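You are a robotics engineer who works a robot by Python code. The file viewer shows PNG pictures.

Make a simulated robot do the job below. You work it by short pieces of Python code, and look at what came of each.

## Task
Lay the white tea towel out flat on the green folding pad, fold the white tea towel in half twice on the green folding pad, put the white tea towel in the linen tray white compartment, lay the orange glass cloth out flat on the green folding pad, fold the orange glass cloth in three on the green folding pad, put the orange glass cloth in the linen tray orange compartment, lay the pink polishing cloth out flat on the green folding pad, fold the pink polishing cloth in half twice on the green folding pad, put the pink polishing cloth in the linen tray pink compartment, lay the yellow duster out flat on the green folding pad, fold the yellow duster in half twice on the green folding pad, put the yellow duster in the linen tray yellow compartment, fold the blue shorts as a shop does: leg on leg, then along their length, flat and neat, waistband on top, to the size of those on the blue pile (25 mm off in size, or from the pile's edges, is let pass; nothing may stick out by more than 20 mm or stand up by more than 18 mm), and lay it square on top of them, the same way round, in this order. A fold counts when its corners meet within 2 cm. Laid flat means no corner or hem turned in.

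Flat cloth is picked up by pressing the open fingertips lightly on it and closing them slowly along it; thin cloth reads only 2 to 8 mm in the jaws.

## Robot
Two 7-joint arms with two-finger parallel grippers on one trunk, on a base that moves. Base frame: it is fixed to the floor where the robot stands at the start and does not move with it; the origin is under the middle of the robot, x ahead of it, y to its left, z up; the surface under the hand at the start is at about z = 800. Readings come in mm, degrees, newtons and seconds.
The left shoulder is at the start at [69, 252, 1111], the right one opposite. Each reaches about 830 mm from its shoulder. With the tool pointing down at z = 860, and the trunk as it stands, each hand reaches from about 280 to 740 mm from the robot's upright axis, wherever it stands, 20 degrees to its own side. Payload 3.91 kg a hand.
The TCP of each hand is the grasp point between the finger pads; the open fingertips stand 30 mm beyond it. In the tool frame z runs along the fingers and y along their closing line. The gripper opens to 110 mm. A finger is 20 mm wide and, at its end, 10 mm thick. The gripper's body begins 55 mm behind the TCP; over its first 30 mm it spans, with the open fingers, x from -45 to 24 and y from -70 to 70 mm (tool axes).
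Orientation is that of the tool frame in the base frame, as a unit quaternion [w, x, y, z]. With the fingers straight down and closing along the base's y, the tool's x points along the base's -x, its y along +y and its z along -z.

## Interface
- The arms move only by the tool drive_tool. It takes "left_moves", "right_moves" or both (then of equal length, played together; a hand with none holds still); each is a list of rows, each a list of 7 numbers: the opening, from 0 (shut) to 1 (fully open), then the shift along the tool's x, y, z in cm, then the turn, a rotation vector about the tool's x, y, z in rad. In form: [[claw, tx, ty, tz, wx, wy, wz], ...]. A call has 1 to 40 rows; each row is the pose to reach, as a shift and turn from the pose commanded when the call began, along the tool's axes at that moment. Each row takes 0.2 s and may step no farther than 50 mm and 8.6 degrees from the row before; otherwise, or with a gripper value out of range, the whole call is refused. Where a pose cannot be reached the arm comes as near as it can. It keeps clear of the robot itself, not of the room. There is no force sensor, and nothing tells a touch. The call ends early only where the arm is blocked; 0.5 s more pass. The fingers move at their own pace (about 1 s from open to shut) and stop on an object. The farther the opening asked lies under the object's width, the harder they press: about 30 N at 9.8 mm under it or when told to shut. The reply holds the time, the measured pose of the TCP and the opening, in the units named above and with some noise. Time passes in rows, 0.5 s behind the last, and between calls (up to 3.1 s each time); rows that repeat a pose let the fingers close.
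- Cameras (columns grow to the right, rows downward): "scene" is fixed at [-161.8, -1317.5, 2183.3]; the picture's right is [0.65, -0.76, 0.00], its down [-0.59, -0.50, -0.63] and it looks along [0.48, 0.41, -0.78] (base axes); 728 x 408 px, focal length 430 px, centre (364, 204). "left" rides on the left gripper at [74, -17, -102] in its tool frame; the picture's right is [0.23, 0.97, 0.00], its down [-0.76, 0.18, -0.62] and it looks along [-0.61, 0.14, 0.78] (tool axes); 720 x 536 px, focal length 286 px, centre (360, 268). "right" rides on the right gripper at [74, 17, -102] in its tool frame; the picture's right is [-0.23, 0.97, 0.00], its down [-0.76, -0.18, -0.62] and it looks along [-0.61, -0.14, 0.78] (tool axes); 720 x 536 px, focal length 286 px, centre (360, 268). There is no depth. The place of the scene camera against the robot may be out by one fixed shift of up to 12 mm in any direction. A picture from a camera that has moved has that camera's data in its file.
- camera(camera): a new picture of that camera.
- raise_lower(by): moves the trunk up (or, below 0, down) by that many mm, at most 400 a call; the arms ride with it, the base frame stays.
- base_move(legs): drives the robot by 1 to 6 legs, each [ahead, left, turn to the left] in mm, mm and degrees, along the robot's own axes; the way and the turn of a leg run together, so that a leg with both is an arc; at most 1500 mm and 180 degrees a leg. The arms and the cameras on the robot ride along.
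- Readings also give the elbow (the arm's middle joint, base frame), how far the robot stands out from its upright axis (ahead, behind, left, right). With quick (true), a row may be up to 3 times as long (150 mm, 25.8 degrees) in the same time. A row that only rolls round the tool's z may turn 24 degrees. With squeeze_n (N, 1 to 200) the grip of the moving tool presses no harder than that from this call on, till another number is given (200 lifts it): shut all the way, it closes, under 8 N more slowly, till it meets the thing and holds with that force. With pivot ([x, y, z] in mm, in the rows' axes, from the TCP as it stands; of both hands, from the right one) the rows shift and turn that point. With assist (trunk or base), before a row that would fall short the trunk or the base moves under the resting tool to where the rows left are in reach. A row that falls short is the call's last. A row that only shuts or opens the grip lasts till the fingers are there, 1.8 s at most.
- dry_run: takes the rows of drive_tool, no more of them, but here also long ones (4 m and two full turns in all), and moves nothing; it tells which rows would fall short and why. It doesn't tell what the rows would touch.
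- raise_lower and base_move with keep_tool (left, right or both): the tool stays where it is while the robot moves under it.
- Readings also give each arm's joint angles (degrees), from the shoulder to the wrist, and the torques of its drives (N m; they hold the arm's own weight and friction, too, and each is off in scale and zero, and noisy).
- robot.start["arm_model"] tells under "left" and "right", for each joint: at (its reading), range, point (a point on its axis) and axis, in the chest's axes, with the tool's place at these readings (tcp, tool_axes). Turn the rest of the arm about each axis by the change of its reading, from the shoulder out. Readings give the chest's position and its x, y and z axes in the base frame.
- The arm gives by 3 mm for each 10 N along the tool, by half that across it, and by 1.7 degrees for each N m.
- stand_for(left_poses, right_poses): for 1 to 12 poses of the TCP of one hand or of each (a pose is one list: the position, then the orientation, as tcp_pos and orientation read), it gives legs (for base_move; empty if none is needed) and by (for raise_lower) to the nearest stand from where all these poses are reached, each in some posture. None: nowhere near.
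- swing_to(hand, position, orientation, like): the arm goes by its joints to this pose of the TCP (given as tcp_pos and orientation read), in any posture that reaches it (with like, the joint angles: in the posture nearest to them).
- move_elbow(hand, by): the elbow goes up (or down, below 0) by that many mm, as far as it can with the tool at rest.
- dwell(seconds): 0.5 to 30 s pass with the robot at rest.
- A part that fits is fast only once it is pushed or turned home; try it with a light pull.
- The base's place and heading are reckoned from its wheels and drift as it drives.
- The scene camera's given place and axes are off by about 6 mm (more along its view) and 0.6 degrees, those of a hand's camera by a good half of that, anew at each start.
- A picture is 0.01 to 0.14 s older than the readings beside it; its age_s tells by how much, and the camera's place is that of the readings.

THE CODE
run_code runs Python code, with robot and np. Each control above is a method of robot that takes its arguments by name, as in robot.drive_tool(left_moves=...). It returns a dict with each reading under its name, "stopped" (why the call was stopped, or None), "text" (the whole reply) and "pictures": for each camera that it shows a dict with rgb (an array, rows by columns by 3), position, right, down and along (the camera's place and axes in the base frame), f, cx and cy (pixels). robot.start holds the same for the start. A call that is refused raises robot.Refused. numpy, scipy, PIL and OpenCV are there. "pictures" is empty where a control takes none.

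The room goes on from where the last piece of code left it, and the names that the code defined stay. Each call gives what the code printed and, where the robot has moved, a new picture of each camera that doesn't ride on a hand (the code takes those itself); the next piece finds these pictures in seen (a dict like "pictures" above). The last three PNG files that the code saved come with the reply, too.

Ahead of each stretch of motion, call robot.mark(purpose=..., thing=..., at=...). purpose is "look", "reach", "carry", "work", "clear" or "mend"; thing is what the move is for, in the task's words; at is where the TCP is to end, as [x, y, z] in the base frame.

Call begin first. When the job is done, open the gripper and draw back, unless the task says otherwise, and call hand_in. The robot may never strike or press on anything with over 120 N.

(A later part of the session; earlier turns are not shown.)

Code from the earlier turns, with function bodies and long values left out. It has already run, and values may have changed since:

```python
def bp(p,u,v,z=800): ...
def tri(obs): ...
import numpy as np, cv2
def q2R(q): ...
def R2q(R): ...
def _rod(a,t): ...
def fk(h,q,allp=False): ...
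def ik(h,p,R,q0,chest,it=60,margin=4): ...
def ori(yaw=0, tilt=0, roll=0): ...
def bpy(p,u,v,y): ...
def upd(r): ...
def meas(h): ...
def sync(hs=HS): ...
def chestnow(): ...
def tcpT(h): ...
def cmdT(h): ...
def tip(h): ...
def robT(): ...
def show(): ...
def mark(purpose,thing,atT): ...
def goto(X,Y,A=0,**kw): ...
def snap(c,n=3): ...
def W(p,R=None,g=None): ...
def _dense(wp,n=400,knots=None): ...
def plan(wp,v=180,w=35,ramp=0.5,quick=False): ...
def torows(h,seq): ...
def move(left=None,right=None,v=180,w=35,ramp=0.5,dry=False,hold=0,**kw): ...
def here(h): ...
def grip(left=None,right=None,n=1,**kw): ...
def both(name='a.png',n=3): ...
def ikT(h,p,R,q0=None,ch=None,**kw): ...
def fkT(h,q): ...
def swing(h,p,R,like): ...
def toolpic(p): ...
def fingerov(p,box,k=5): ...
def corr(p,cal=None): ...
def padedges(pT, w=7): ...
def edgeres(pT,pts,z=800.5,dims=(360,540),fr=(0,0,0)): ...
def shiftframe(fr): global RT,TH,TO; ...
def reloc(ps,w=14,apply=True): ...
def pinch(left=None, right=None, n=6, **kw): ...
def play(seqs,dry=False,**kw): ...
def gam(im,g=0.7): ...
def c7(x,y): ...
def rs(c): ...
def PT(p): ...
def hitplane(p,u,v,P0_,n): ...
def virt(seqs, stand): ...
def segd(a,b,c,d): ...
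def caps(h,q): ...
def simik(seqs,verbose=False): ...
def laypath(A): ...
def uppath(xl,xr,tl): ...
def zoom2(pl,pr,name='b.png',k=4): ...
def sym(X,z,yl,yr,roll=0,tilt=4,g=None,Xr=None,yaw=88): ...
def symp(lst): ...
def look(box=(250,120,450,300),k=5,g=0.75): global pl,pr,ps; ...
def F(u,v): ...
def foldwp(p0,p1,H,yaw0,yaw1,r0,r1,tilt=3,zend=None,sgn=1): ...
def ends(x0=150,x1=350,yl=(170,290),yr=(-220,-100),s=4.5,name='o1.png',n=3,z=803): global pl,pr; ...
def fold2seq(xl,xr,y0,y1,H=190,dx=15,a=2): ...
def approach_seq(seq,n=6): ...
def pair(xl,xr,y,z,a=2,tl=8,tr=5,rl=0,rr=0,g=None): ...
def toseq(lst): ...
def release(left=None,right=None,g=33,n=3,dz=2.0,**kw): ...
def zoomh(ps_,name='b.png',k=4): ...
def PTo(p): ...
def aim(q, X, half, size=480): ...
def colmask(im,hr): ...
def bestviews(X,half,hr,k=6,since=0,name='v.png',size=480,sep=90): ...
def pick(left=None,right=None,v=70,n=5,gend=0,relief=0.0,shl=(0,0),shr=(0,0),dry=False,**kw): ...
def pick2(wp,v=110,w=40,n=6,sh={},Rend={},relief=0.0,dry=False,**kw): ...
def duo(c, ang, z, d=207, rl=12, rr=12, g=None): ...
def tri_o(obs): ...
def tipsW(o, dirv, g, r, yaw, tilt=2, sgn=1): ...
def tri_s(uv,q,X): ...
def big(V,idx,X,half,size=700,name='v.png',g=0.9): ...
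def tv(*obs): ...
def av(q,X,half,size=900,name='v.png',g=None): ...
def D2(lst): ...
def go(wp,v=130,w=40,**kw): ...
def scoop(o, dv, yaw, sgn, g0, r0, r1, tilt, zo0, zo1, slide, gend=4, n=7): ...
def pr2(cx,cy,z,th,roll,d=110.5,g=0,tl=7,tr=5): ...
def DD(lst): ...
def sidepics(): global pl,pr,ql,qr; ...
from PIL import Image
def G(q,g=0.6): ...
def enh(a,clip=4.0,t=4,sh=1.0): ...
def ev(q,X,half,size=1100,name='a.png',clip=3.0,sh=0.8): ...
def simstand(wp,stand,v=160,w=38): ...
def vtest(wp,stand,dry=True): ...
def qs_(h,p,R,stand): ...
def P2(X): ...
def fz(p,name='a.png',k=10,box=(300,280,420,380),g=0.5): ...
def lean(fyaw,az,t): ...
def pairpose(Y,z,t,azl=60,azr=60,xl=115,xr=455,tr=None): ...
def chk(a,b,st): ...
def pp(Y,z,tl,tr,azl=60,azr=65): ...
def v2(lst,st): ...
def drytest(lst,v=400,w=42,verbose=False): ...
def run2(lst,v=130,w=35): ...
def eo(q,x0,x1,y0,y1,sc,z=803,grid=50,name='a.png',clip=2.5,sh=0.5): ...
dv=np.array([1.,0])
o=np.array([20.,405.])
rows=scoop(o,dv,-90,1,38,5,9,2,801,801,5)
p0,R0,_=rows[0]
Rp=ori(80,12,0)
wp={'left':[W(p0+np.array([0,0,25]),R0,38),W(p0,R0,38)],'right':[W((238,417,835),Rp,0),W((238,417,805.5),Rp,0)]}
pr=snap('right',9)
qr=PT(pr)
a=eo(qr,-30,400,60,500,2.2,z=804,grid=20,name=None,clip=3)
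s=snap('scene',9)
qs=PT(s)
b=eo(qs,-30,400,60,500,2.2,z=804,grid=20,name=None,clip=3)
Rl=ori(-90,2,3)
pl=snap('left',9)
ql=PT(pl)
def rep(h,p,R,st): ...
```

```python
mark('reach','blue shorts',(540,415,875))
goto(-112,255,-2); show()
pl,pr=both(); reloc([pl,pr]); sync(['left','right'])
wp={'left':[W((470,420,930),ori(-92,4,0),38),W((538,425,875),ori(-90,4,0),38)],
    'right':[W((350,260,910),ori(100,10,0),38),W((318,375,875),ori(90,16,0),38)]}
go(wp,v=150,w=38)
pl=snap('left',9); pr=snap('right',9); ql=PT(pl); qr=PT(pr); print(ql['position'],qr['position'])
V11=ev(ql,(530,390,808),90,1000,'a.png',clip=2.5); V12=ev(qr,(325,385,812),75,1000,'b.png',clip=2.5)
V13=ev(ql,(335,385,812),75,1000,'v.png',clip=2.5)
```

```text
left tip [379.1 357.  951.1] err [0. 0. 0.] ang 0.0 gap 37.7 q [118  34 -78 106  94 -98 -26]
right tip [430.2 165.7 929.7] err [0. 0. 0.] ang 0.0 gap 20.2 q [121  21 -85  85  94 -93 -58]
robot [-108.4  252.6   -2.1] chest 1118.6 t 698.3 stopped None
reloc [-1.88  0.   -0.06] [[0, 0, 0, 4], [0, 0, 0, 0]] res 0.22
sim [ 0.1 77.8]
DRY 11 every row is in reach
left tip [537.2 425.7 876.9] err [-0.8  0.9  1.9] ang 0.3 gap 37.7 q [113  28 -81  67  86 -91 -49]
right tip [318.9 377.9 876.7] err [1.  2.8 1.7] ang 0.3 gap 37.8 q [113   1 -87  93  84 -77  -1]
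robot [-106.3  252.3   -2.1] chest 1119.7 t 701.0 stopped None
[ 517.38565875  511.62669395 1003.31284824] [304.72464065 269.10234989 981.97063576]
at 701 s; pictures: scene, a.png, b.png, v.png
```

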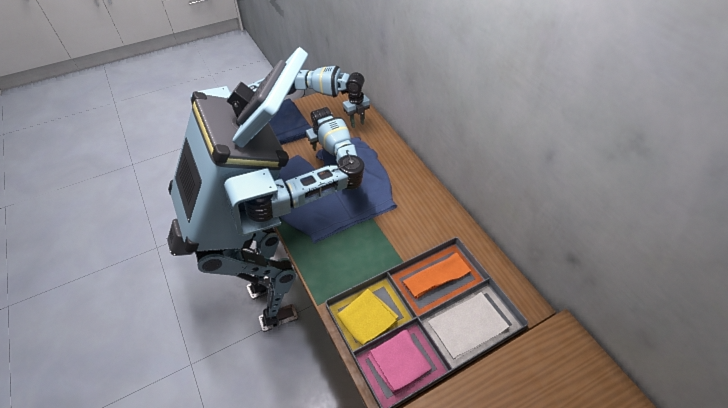

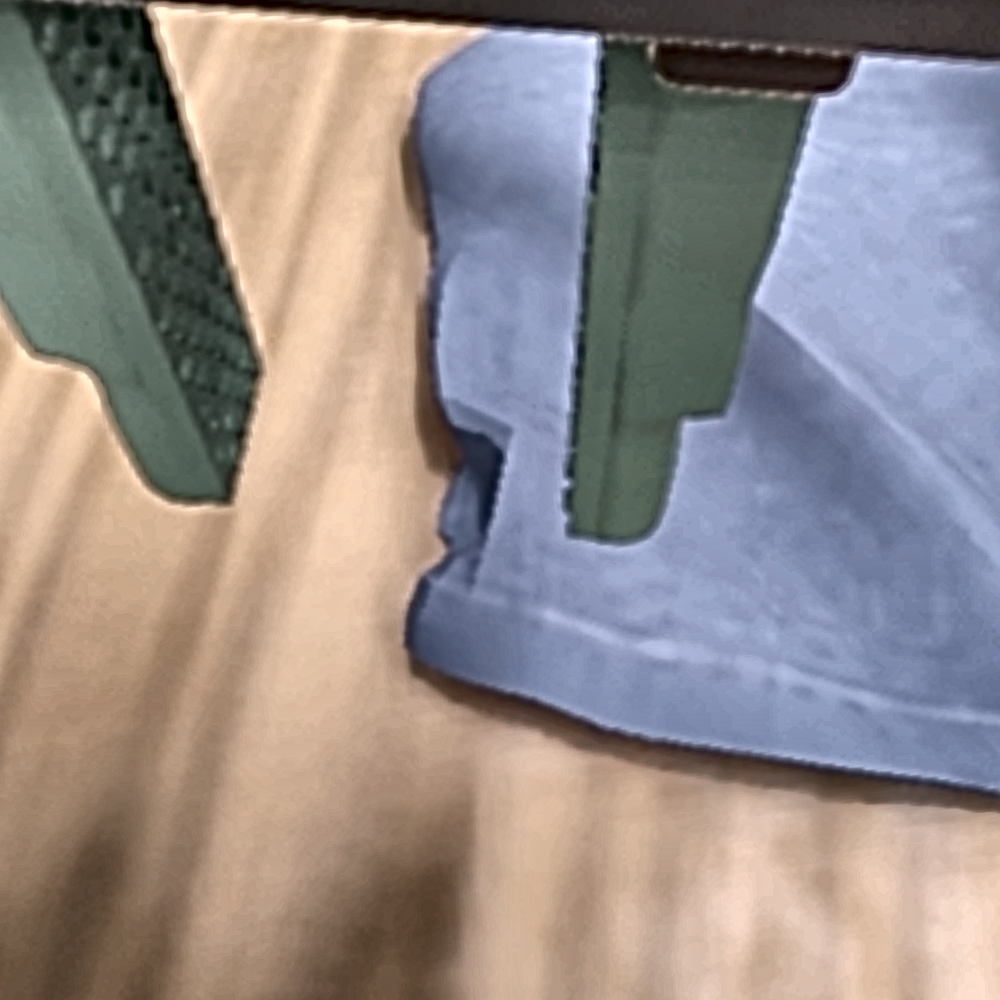

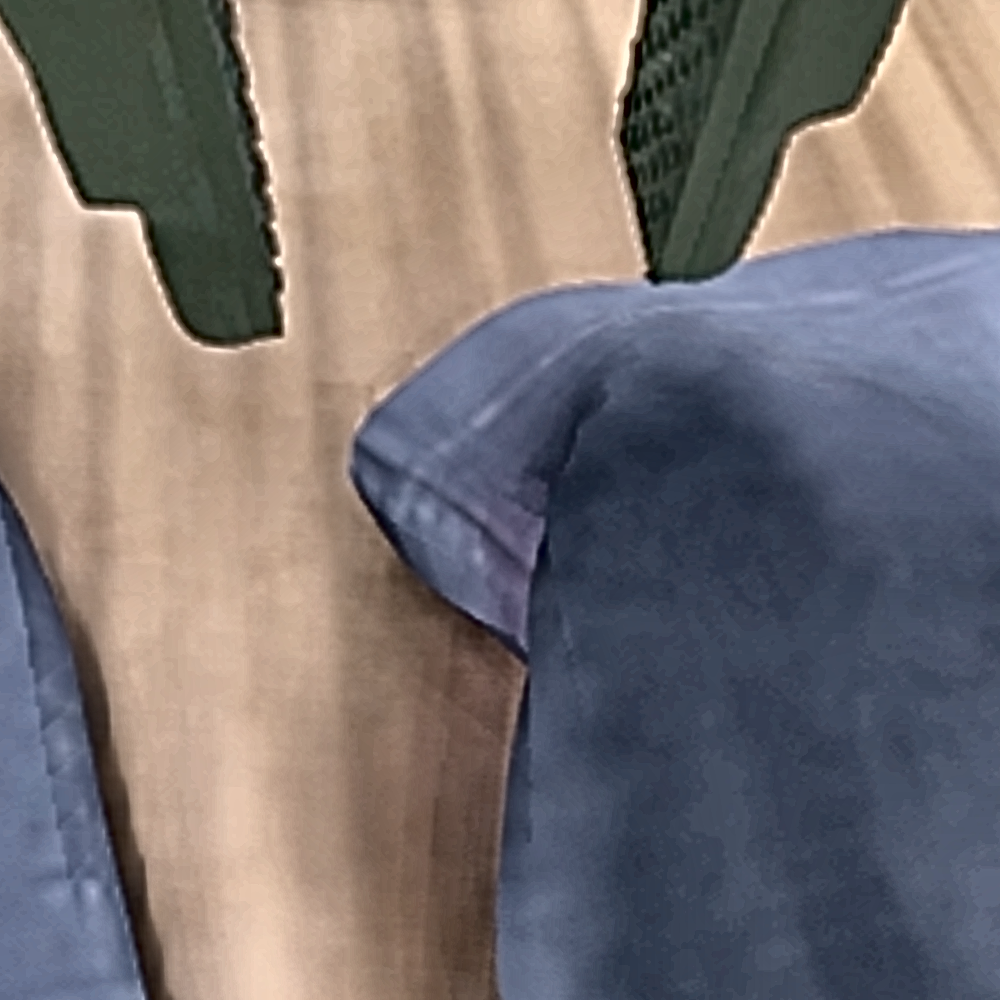

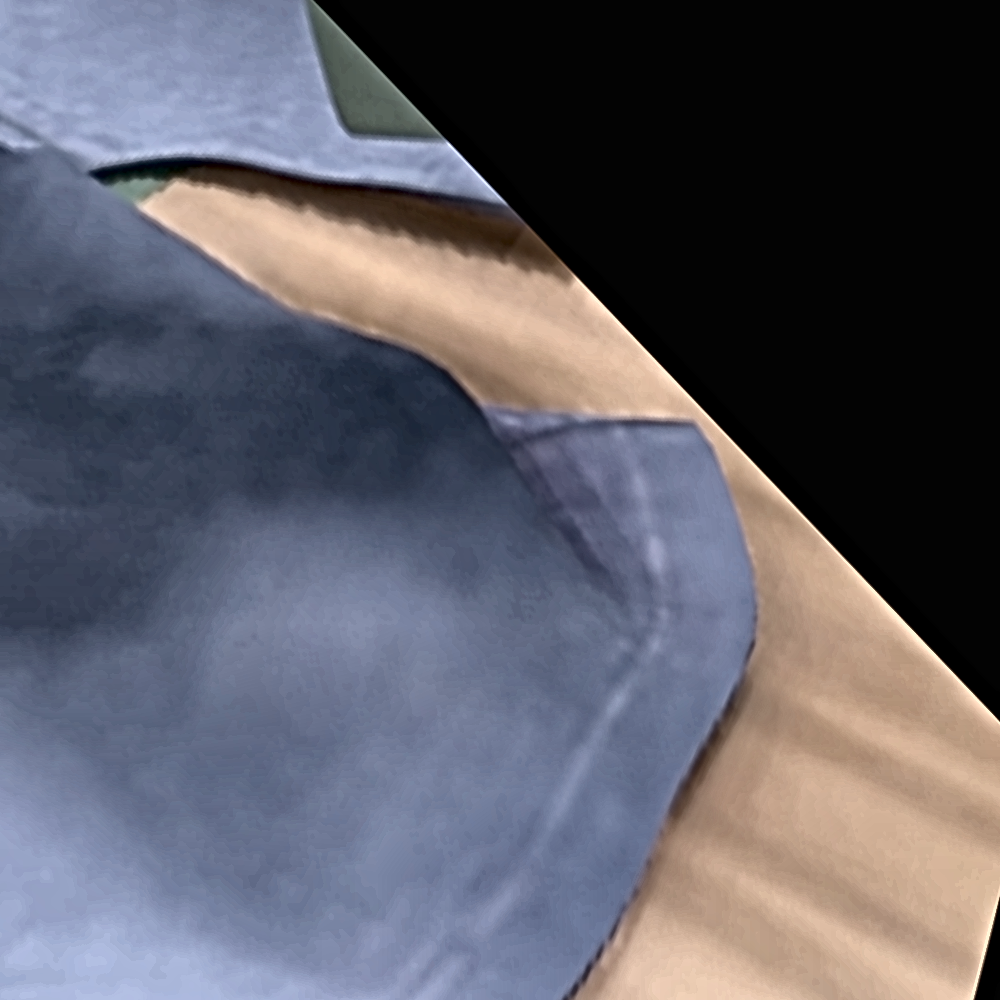

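```python
print('inner tip',tri([(V12,356,450),(V13,695,422)]))
print('seam/stitch',tri([(V12,408,468),(V13,617,425)]))
print('hem bend',tri([(V12,560,288),(V13,756,610)]))
print('inseam in',bp(V12,530,560,808),bp(V12,525,660,803))
print('outer',bp(V11,408,655,803),bp(V11,408,655,812),bp(V11,425,578,808),bp(V11,600,728,803))
a=eo(ql,280,620,300,480,3.5,z=806,grid=20,name=None,clip=3); b=eo(qr,280,620,300,480,3.5,z=806,grid=20,name=None,clip=3)
Image.fromarray(np.hstack([a,b])).save('b.png')
```

```text
inner tip (array([303.85489808, 399.1387768 , 812.16578298]), [array([-6.9, -5.5]), array([-7.6,  4.2])])
seam/stitch (array([312.18813613, 391.38346346, 814.41864868]), [array([0.7, 0.5]), array([ 0.7, -0.4])])
hem bend (array([339.76191378, 427.50279612, 814.0452849 ]), [array([-16.8, -13.5]), array([-23.4,  11.6])])
inseam in [328.00725253 376.24393646 808.        ] [324.77138397 362.48418816 803.        ]
outer [542.78868162 419.72830296 803.        ] [541.64733094 423.85727186 812.        ] [541.28855854 407.21230148 808.        ] [509.19373172 429.61207776 803.        ]
at 701 s; pictures: b.png
```

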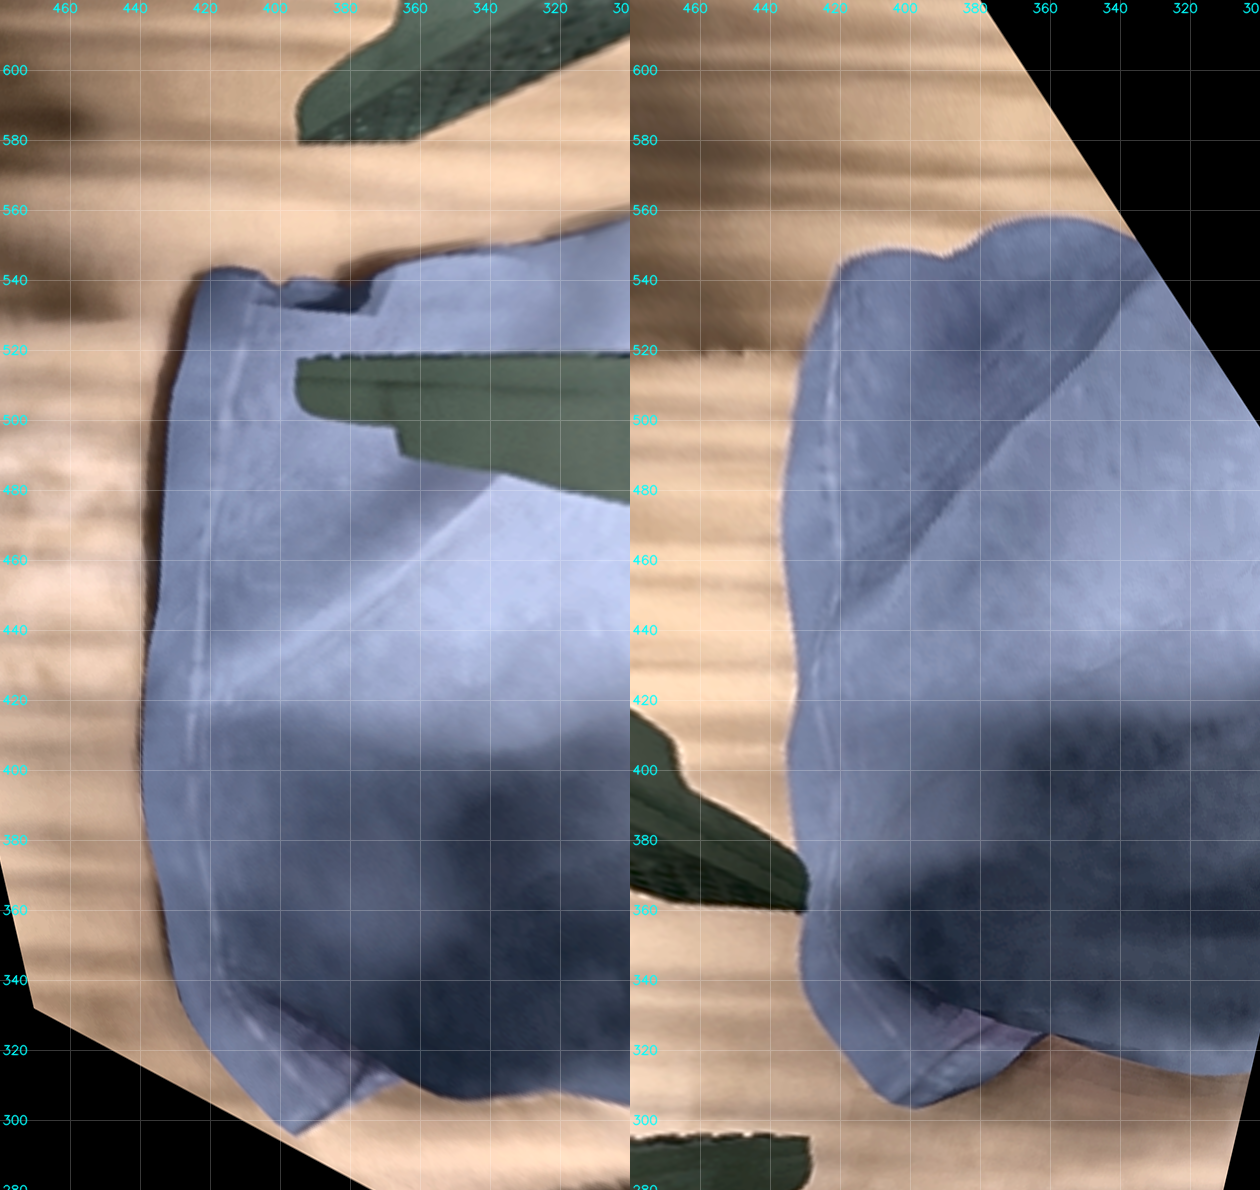

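```python
sync(['left','right'])
mark('reach','blue shorts',(530,410,802))
rl=scoop(np.array([556.,410.]),np.array([-1.,0]),-90,-1,38,5,9,2,801,801,4)
dvr=np.array([np.cos(np.radians(47)),np.sin(np.radians(47))])
rr=scoop(np.array([297.,375.]),dvr,137,-1,38,5,9,10,802.5,802.5,5)
def pick(rl=None,rr=None,v=80,up=28):
    wp={}; rows={}
    for h,r in (('left',rl),('right',rr)):
        if r is None: continue
        wp[h]=[W(r[0][0]+np.array([0,0,up]),r[0][1],r[0][2]),W(r[0][0],r[0][1],r[0][2])]; rows[h]=r
    s=plan(wp,v,38)
    for h in rows: s[h]=list(s[h])+rows[h][1:]
    print('sim',np.round(simik(s),1)); r=play(s,dry=True)
    assert 'every row' in r['text'] and 'fall short' not in r['text']
    play(s); show()
pick(rl,rr)
mark('work','blue shorts',(455,425,845))
go({'left':[W((530,411,822),ori(-90,2,-7),0),W((552,420,845),ori(-90,2,-3),0)],
    'right':[W((322,401,822),ori(130,10,-7),0),W((345,422,845),ori(97,12,-4),0)]},v=60,w=38)
pl=snap('left',9); pr=snap('right',9); ql=PT(pl); qr=PT(pr)
def bothe(pl,pr,name='a.png'):
    Image.fromarray(np.hstack([enh(gam(pl['rgb'][::-1,::-1][180:],0.6),2,4,0.3),enh(gam(pr['rgb'][::-1,::-1][180:],0.6),2,4,0.3)])).save(name)
def fz2(pl,pr,name='b.png'):
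    Image.fromarray(np.hstack([fz(pl,None,4,(260,230,460,420)),fz(pr,None,4,(260,230,460,420))])).save(name)
bothe(pl,pr); fz2(pl,pr)
```

```text
sim [ 0.2 64.7]
DRY 19 every row is in reach
left tip [524.5 408.7 802.8] err [ 0.4 -1.4  1.5] ang 0.2 gap 3.4 q [107  19 -82  53  86 -92 -55]
right tip [317.4 395.8 803.1] err [-0.8 -1.7  0.3] ang 0.3 gap 2.9 q [108  -4 -94  85  81 -73 -49]
robot [-106.3  252.3   -2.1] chest 1119.3 t 705.2 stopped None
sim [ 0.2 49.1]
DRY 9 every row is in reach
left tip [551.  420.3 843.6] err [-0.9  0.2 -1.4] ang 0.2 gap 3.1 q [111  21 -83  54  85 -91 -55]
right tip [343.6 420.4 843.7] err [-1.5 -1.5 -1.3] ang 0.3 gap 2.8 q [112  -9 -90  78  81 -77 -11]
robot [-106.3  252.3   -2.1] chest 1119.6 t 707.9 stopped None
at 708 s; pictures: scene, a.png, b.png
```

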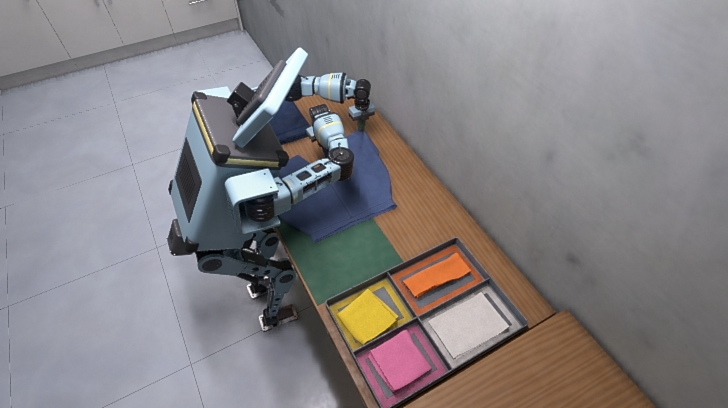

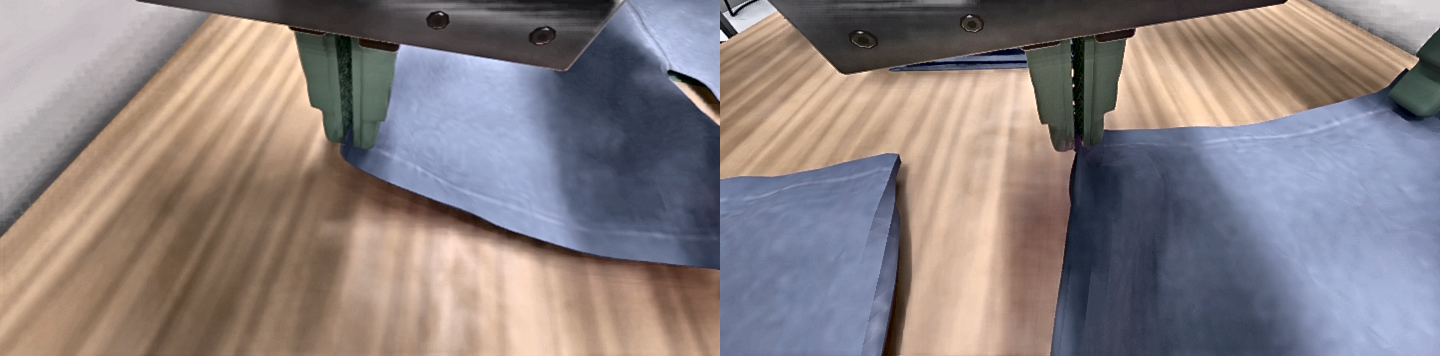

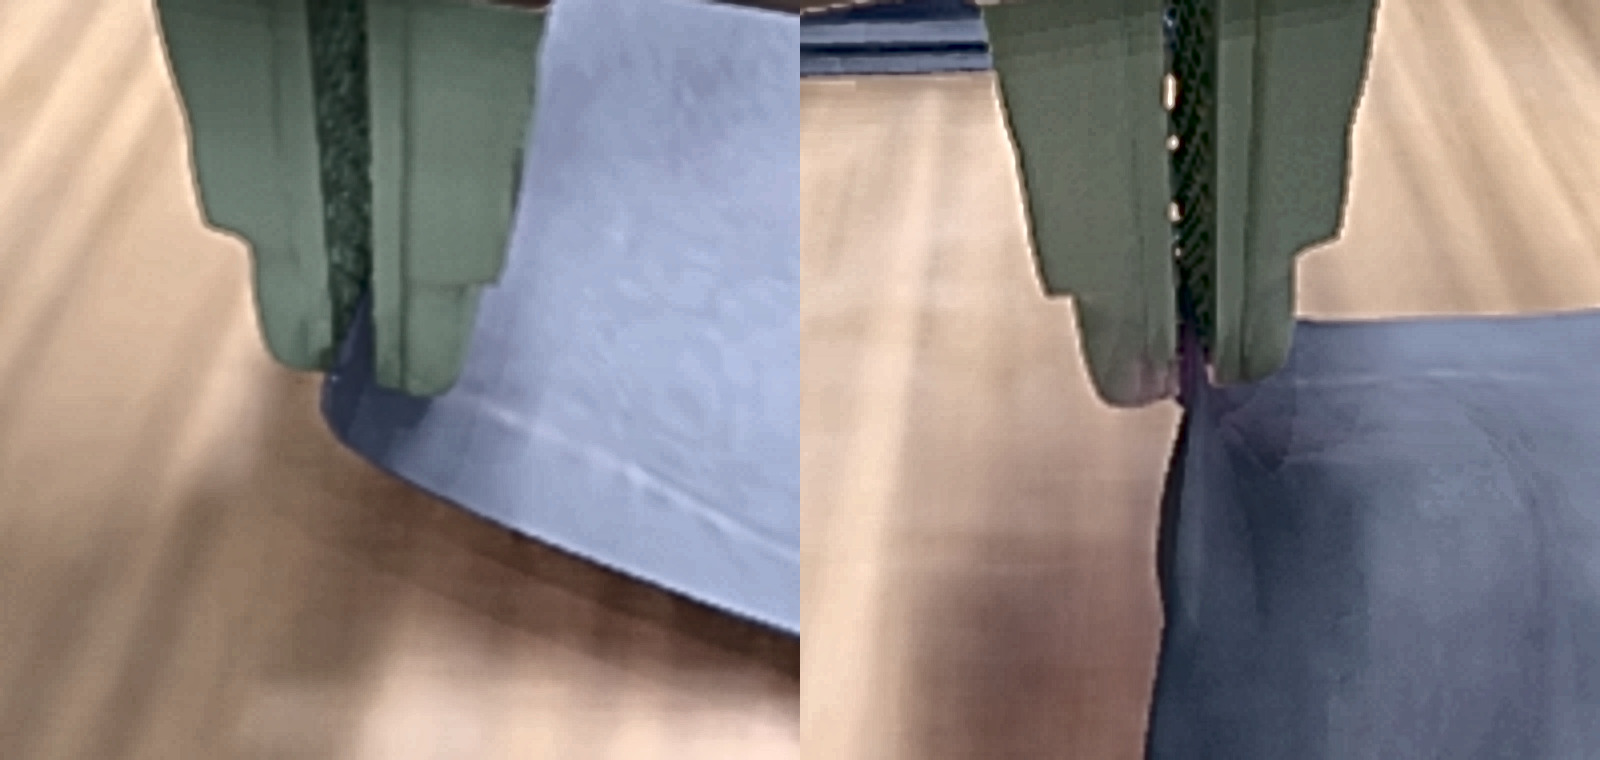

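```python
go({'left':[W((570,429,838),ori(-90,2,0),0),W((574,431,815),ori(-90,2,3),0)],
    'right':[W((355,429,838),ori(90,12,-4),0),W((358,431,809),ori(90,10,-4),0)]},v=50,w=38)
pl=snap('left',6); pr=snap('right',6); bothe(pl,pr)
mark('reach','blue shorts',(470,-15,870))
Rr=ori(90,10,-3)
go({'right':[W((352,431,809),Rr,14),W((346,431,809.5),Rr,26),W((345,430,830),Rr,34),W((370,330,900),ori(90,8,0),38),W((440,120,910),ori(90,5,0),38),W((470,-20,870),ori(90,4,3),38)]},v=170,w=38)
pl=snap('left',9); pr=snap('right',9); ql=PT(pl); qr=PT(pr)
s=snap('scene',9); qs=PT(s)
a=eo(ql,200,620,160,480,2,z=804,grid=20,name=None,clip=3); b=eo(qs,200,620,-80,480,2,z=804,grid=20,name=None,clip=3)
Image.fromarray(np.hstack([a,b])).save('b.png')
_=eo(qr,400,540,-70,70,6,z=805,grid=10,name='v.png',clip=3)
```

```text
sim [ 0.2 48.3]
DRY 8 every row is in reach
left tip [574.  432.6 813.2] err [-0.2  1.5 -1.8] ang 0.4 gap 3.7 q [109  22 -83  54  80 -83 -56]
right tip [357.2 429.4 808.2] err [-1.  -1.7 -0.9] ang 0.4 gap 2.8 q [109 -13 -93  70  78 -75  -7]
robot [-106.3  252.3   -2.1] chest 1119.6 t 709.9 stopped None
sim [ 0.1 49.1]
DRY 19 every row is in reach
left tip [574.1 432.3 813.2] err [-0.   1.1 -1.8] ang 0.4 gap 3.7 q [108  22 -83  54  80 -83 -56]
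right tip [468.4 -22.  868.9] err [-1.6 -2.  -1.1] ang 0.4 gap 37.5 q [113  40 -85  80  90 -91 -52]
robot [-106.3  252.3   -2.1] chest 1120.9 t 714.1 stopped None
at 714 s; pictures: scene, a.png, b.png, v.png
```

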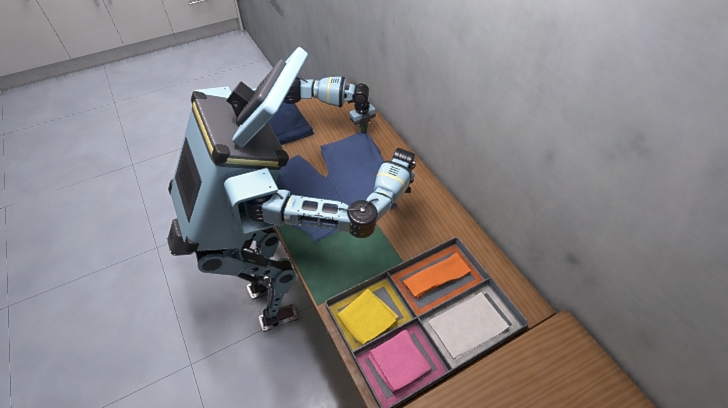

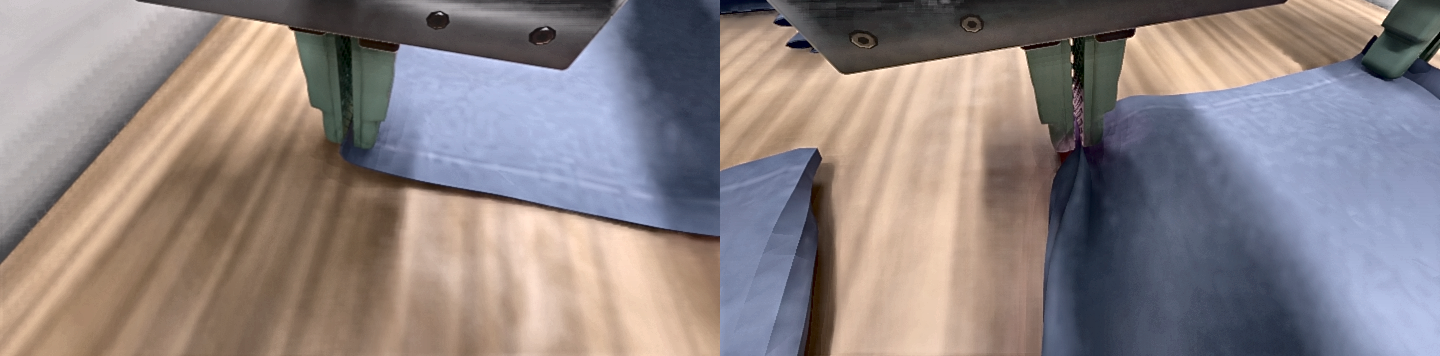

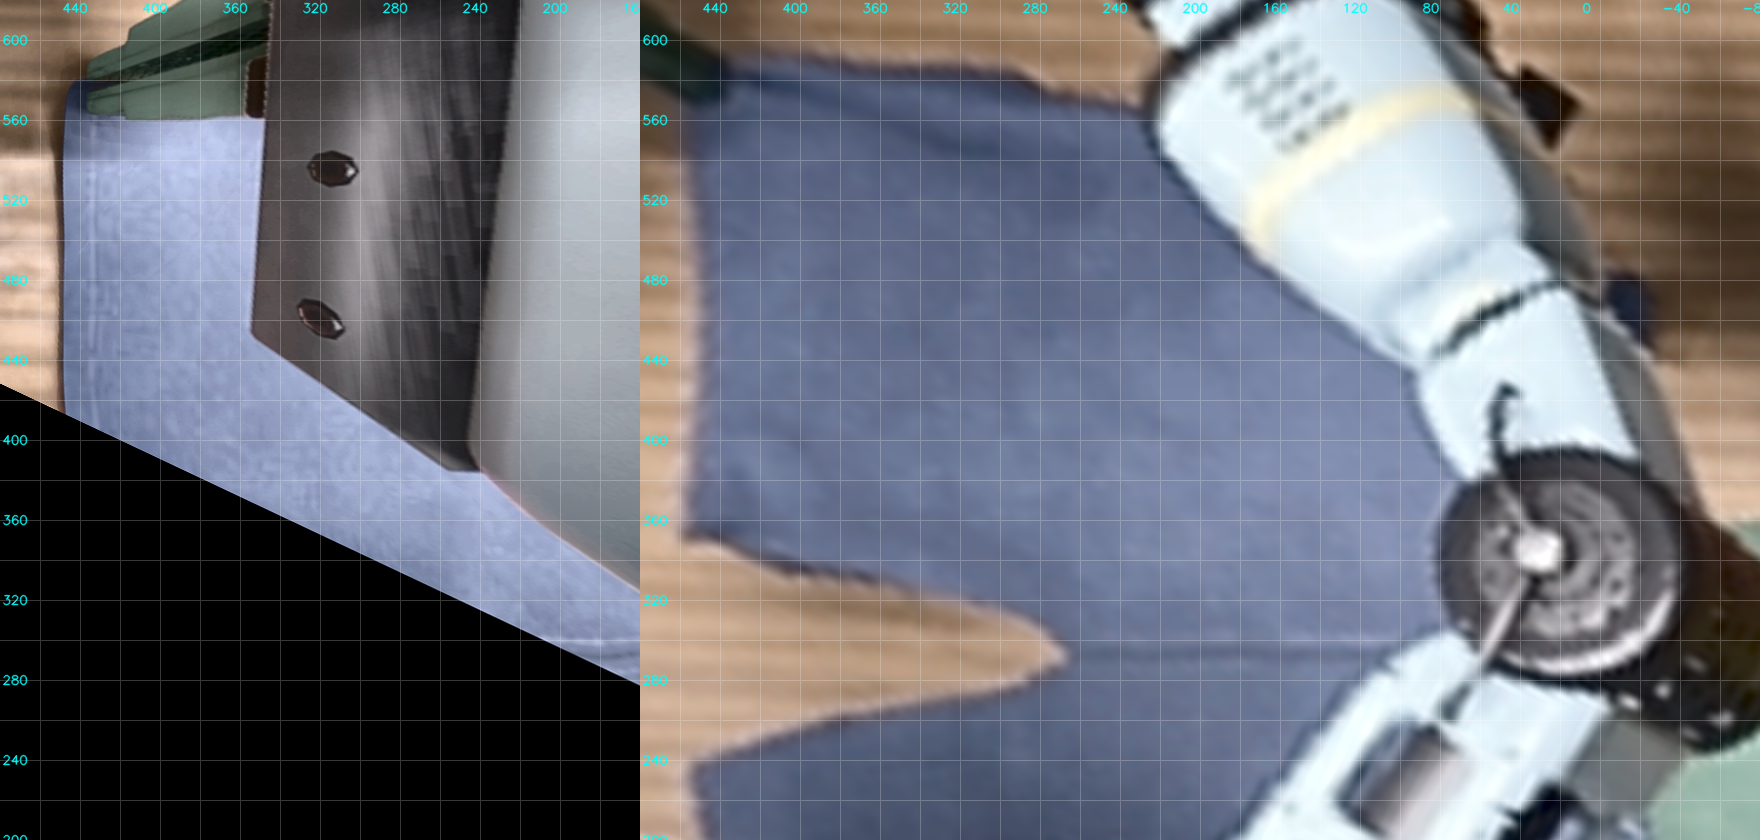

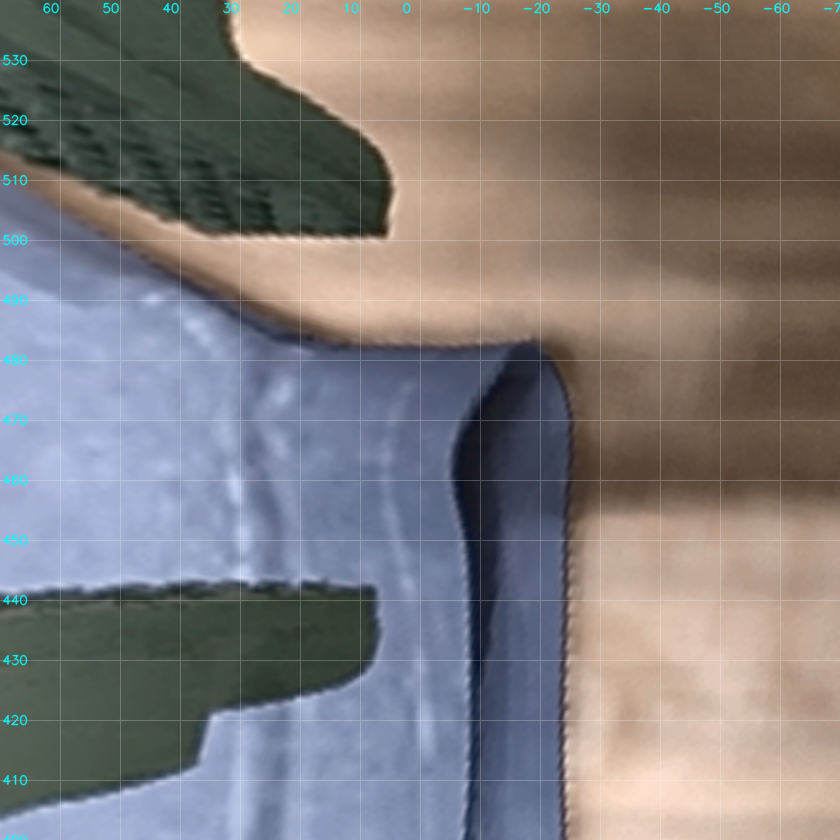

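```python
sync(['right'])
rr=scoop(np.array([496.,-9.]),np.array([-1.,0]),90,1,38,5,9,2,801,801,4)
pick(None,rr)
pr=snap('right',6); _=fz(pr,'a.png',5,(240,230,480,420))
def arc(th,k=0.07):
    t=np.radians(th); f=1-k*np.sin(t)
    pl_=(290+284*f*np.cos(t),431-3*th/180,806+284*f*np.sin(t))
    pr_=(296+171*f*np.cos(t),-9-6*th/180,806+171*f*np.sin(t))
    return pl_,pr_
def foldpose(th,rollL,rollR):
    a,b=arc(th); return W(a,ori(-90,3,rollL),0),W(b,ori(90,3,-rollR),0)
h1=[foldpose(8,3,-6),foldpose(30,5,0),foldpose(60,10,5),foldpose(90,18,12)]
h2=[foldpose(90,18,12),foldpose(120,16,12),foldpose(150,10,10),foldpose(172,4,8)]
drytest(h1,v=150); drytest(v2(h2,(-355,235,-2)),v=200)
print([np.round(x) for x in chk(*h2[0],(-355,235,-2))],[np.round(x) for x in chk(*h2[-1],(-355,235,-2))])
```

```text
sim [2.000e-01 3.551e+02]
DRY 15 every row is in reach
left tip [574.3 432.3 813.2] err [ 0.1  1.2 -1.8] ang 0.4 gap 3.7 q [109  22 -83  54  80 -84 -56]
right tip [461.7  -8.9 802.8] err [-2.4  0.1  1.5] ang 0.2 gap 3.1 q [109  34 -88  73  90 -90 -54]
robot [-106.2  252.3   -2.1] chest 1117.0 t 717.2 stopped None
17 rows; sim [1.000e-01 3.573e+02]
DRY 17 every row is in reach
19 rows; sim [3.000e-01 3.531e+02]
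DRY 19 every row is in reach
[array([129.,  34., -75.,  80.,  83., -97., -43.]), np.float64(0.0), array([123.,  33., -83.,  73.,  85., -88., -52.]), np.float64(0.0)] [array([104.,  57., -83., 139.,  77., -89.,  -6.]), np.float64(0.0), array([110.,  53., -89., 115.,  77., -80., -30.]), np.float64(0.0)]
at 717 s; pictures: scene, a.png
```

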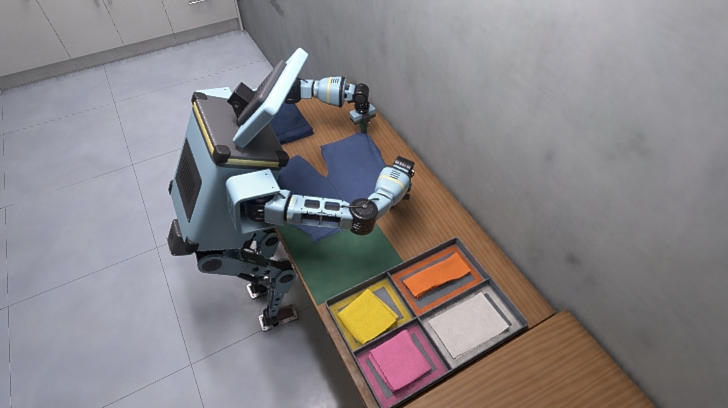

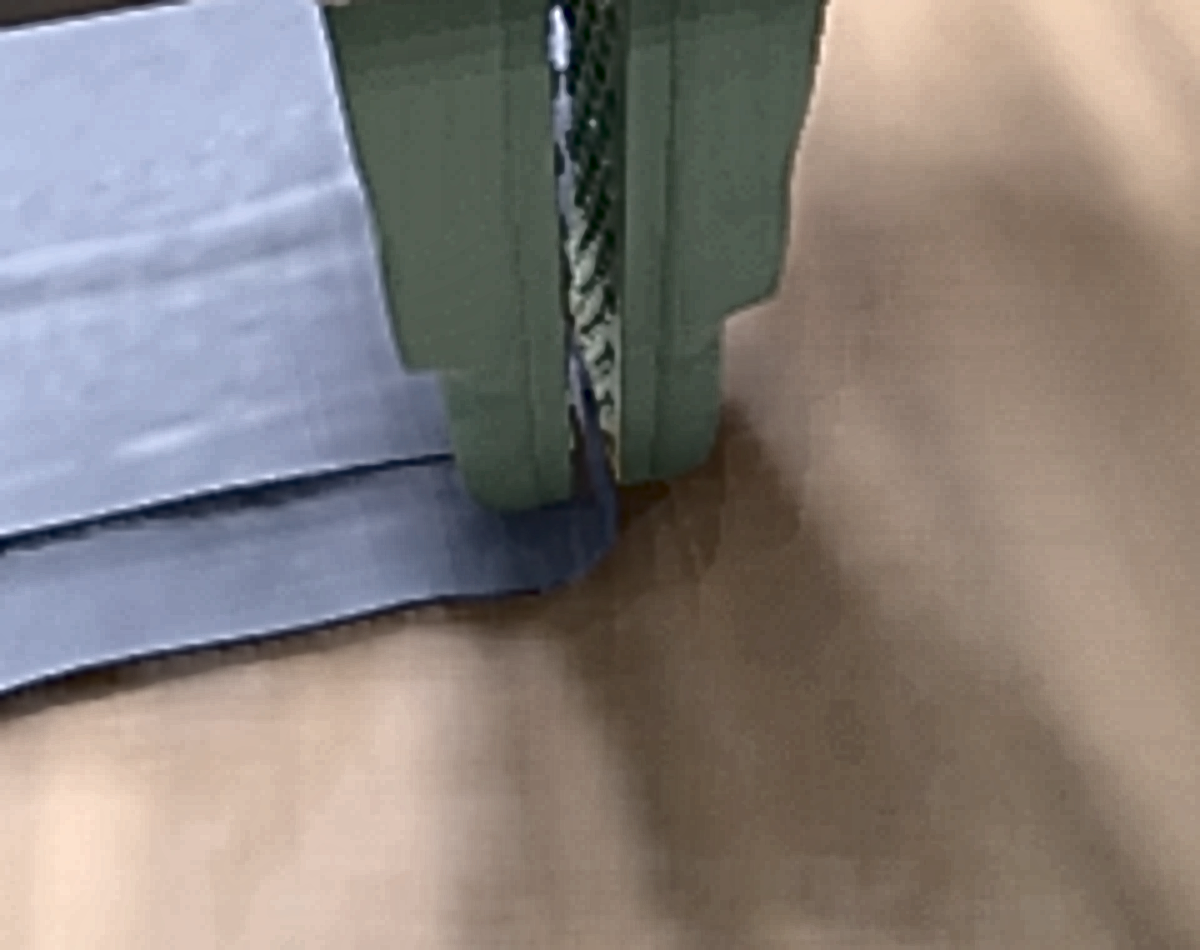

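```python
def arc(th,k=0.07):
    t=np.radians(th); f=1-k*np.sin(t)
    pl_=(290+284*f*np.cos(t),431-3*th/180,806+284*f*np.sin(t))
    pr_=(296+166*f*np.cos(t),-9-4*th/180,806+166*f*np.sin(t))
    return pl_,pr_
mark('work','blue shorts',(290,210,1020))
h1=[foldpose(8,3,-6),foldpose(30,5,0),foldpose(60,10,5),foldpose(78,16,9),foldpose(95,20,12)]
run2(h1,v=140)
goto(-372,235,-2,keep_tool='both'); show()
pl=snap('left',9); pr=snap('right',9); ql=PT(pl); qr=PT(pr); bothe(pl,pr)
print(reloc([pl,pr],apply=False))
s=snap('scene',5); Image.fromarray(gam(s['rgb'],0.6)).crop((230,80,430,260)).resize((1200,1080),Image.BICUBIC).save('b.png')
```

```text
sim [3.000e-01 3.574e+02]
DRY 19 every row is in reach
left tip [ 267.5  430.3 1069.1] err [ 0.4  0.8 -0.1] ang 0.2 gap 3.6 q [ 134   50  -67  139  103 -103    3]
right tip [280.5 -10.  960.3] err [-1.8  1.1  0.5] ang 0.4 gap 3.0 q [121  65 -79 137  91 -91 -20]
robot [-106.3  252.3   -2.1] chest 1121.7 t 721.5 stopped None
left tip [ 262.5  424.2 1068.6] err [0. 0. 0.] ang 0.0 gap 3.6 q [127  36 -74  84  81 -97 -40]
right tip [275.7 -15.1 960.3] err [0. 0. 0.] ang 0.0 gap 3.0 q [121  32 -82  72  84 -88 -52]
robot [-377.3  235.3   -2.6] chest 1120.1 t 727.5 stopped None
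reloc [-0.82  0.   -0.09] [[0, 0, 0, 11], [0, 11, 0, 6]] res 0.92
None
at 729 s; pictures: scene, a.png, b.png
```

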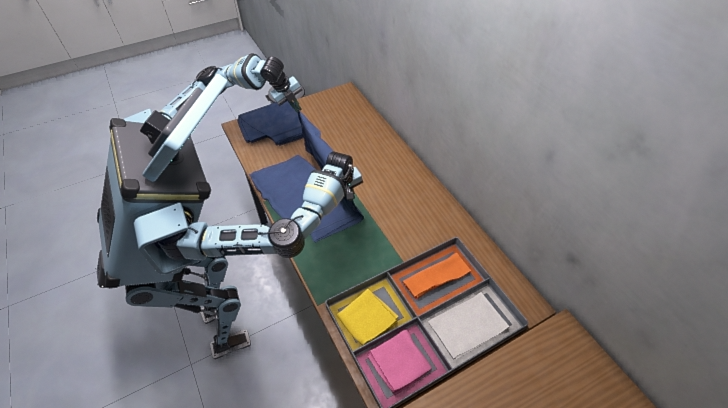

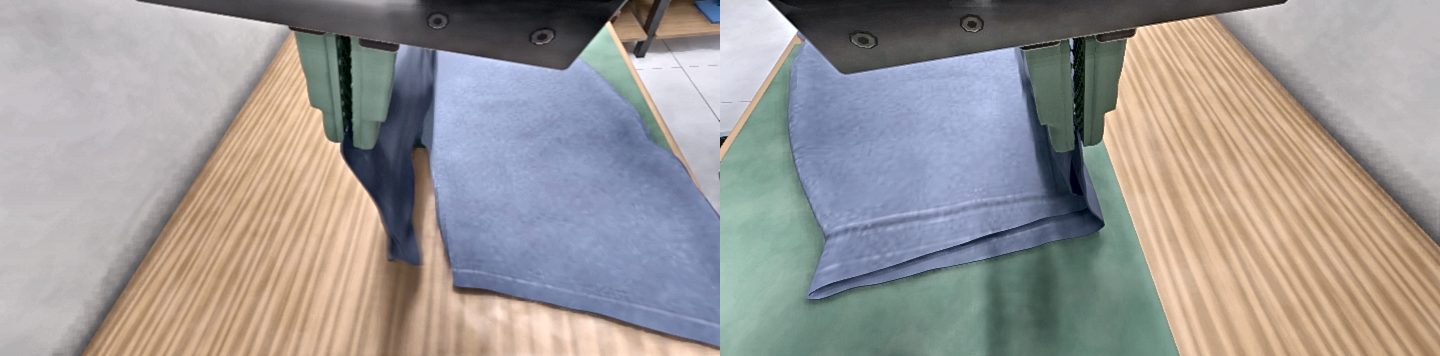

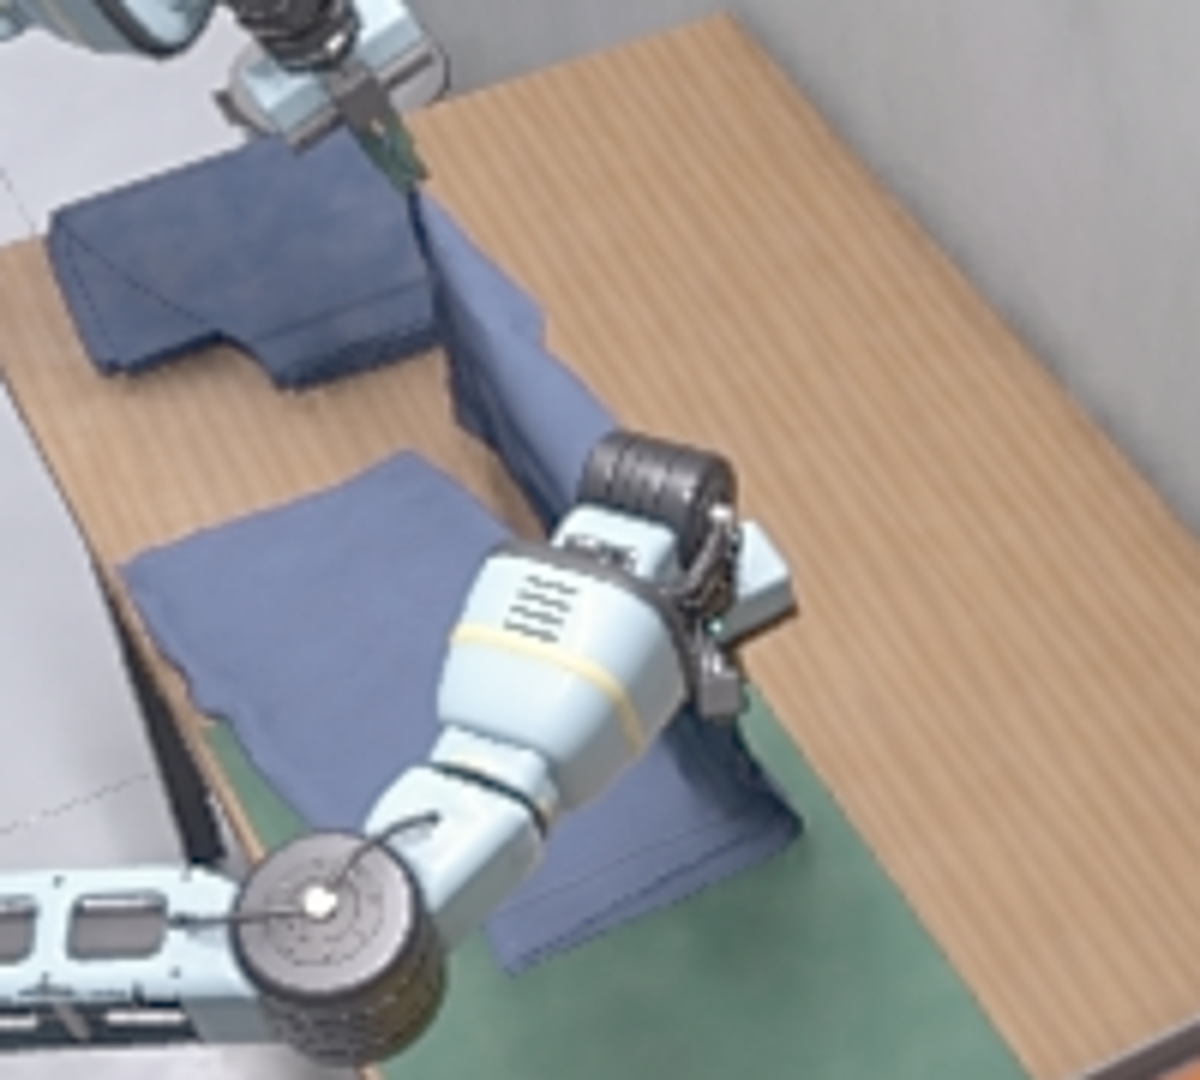

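```python
a=eo(ql,-40,380,200,480,2.4,z=803,grid=20,name=None,clip=3); b=eo(qr,-40,380,-70,260,2.4,z=803,grid=20,name=None,clip=3)
Image.fromarray(np.hstack([a,b])).save('b.png'); print(ql['position'],qr['position'])
```

```text
[ 199.56859465  504.30129318 1182.92971554] [ 232.33333995  -94.18424734 1082.63559903]
at 729 s; pictures: b.png
```

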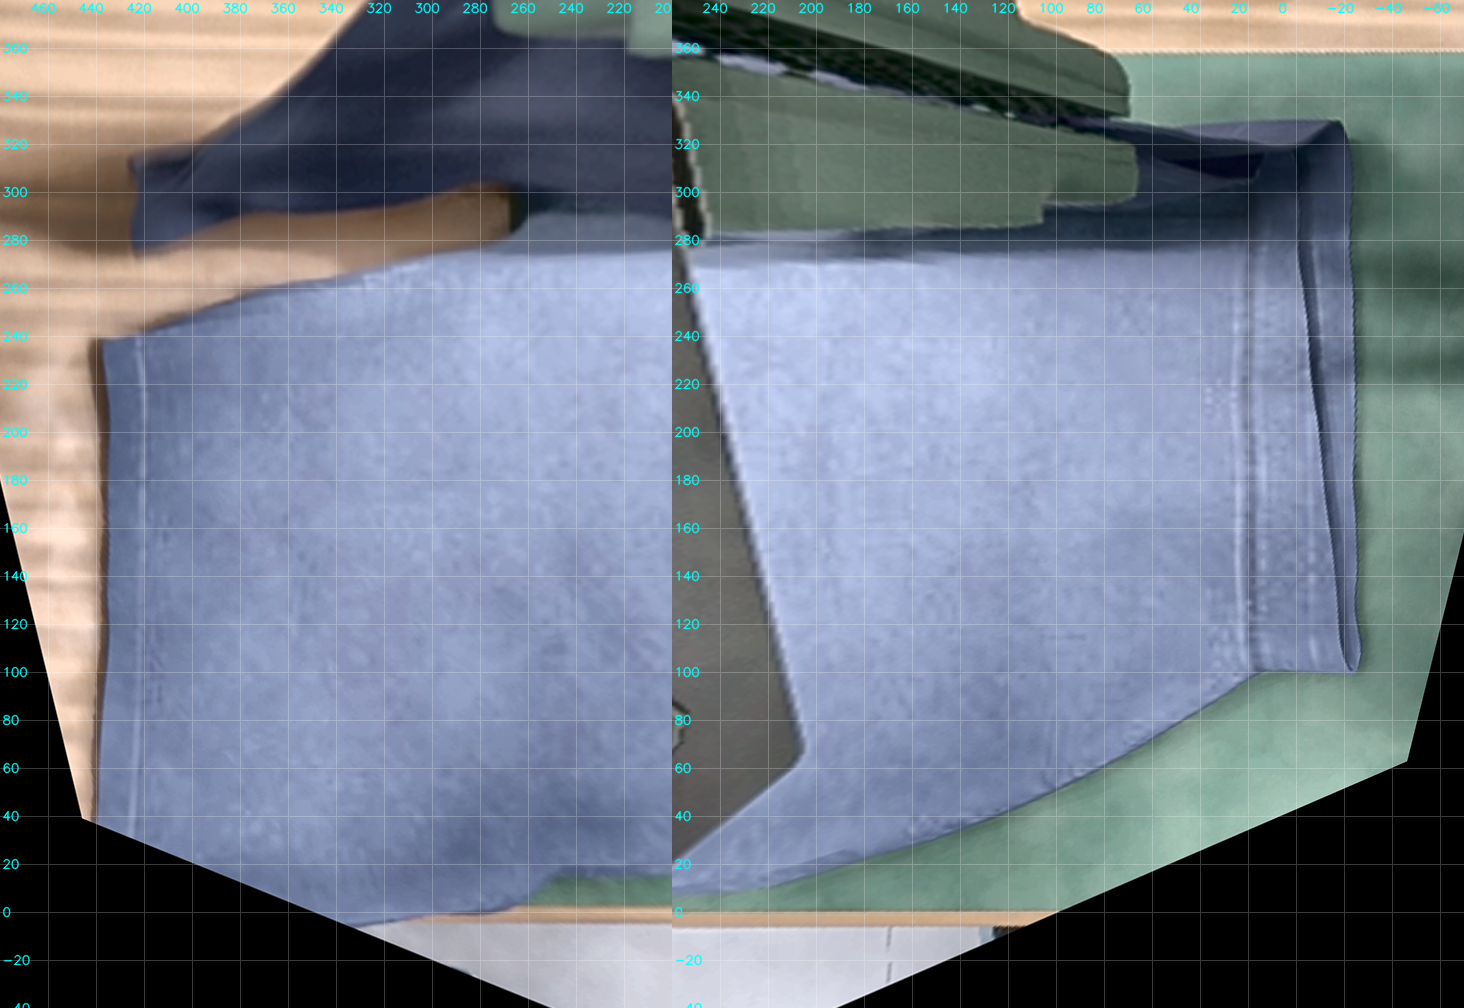

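```python
def arc(th,k=0.06):
    t=np.radians(th); f=1-k*np.sin(t)
    pl_=(290+285*f*np.cos(t),426,808+285*f*np.sin(t))
    pr_=(291+169*f*np.cos(t),-11,808+169*f*np.sin(t))
    return pl_,pr_
mark('work','blue shorts',(60,210,815))
h2=[foldpose(115,18,12),foldpose(135,14,12),foldpose(155,10,12),foldpose(171,6,10)]
run2(h2,v=130)
pl=snap('left',9); pr=snap('right',9); ql=PT(pl); qr=PT(pr); bothe(pl,pr)
s=snap('scene',5); Image.fromarray(gam(s['rgb'],0.6)).crop((230,110,400,260)).resize((1190,1050),Image.BICUBIC).save('b.png')
```

```text
sim [3.00e-01 3.55e+02]
DRY 17 every row is in reach
left tip [ 12.7 426.5 852.1] err [ 1.4  0.5 -0.1] ang 0.3 gap 3.3 q [103  57 -82 137  75 -89  -8]
right tip [123.9 -10.6 833.9] err [-1.6  0.4 -0.3] ang 0.2 gap 3.0 q [108  51 -87 112  74 -80 -31]
robot [-377.3  235.3   -2.6] chest 1120.9 t 732.4 stopped None
at 733 s; pictures: scene, a.png, b.png
```

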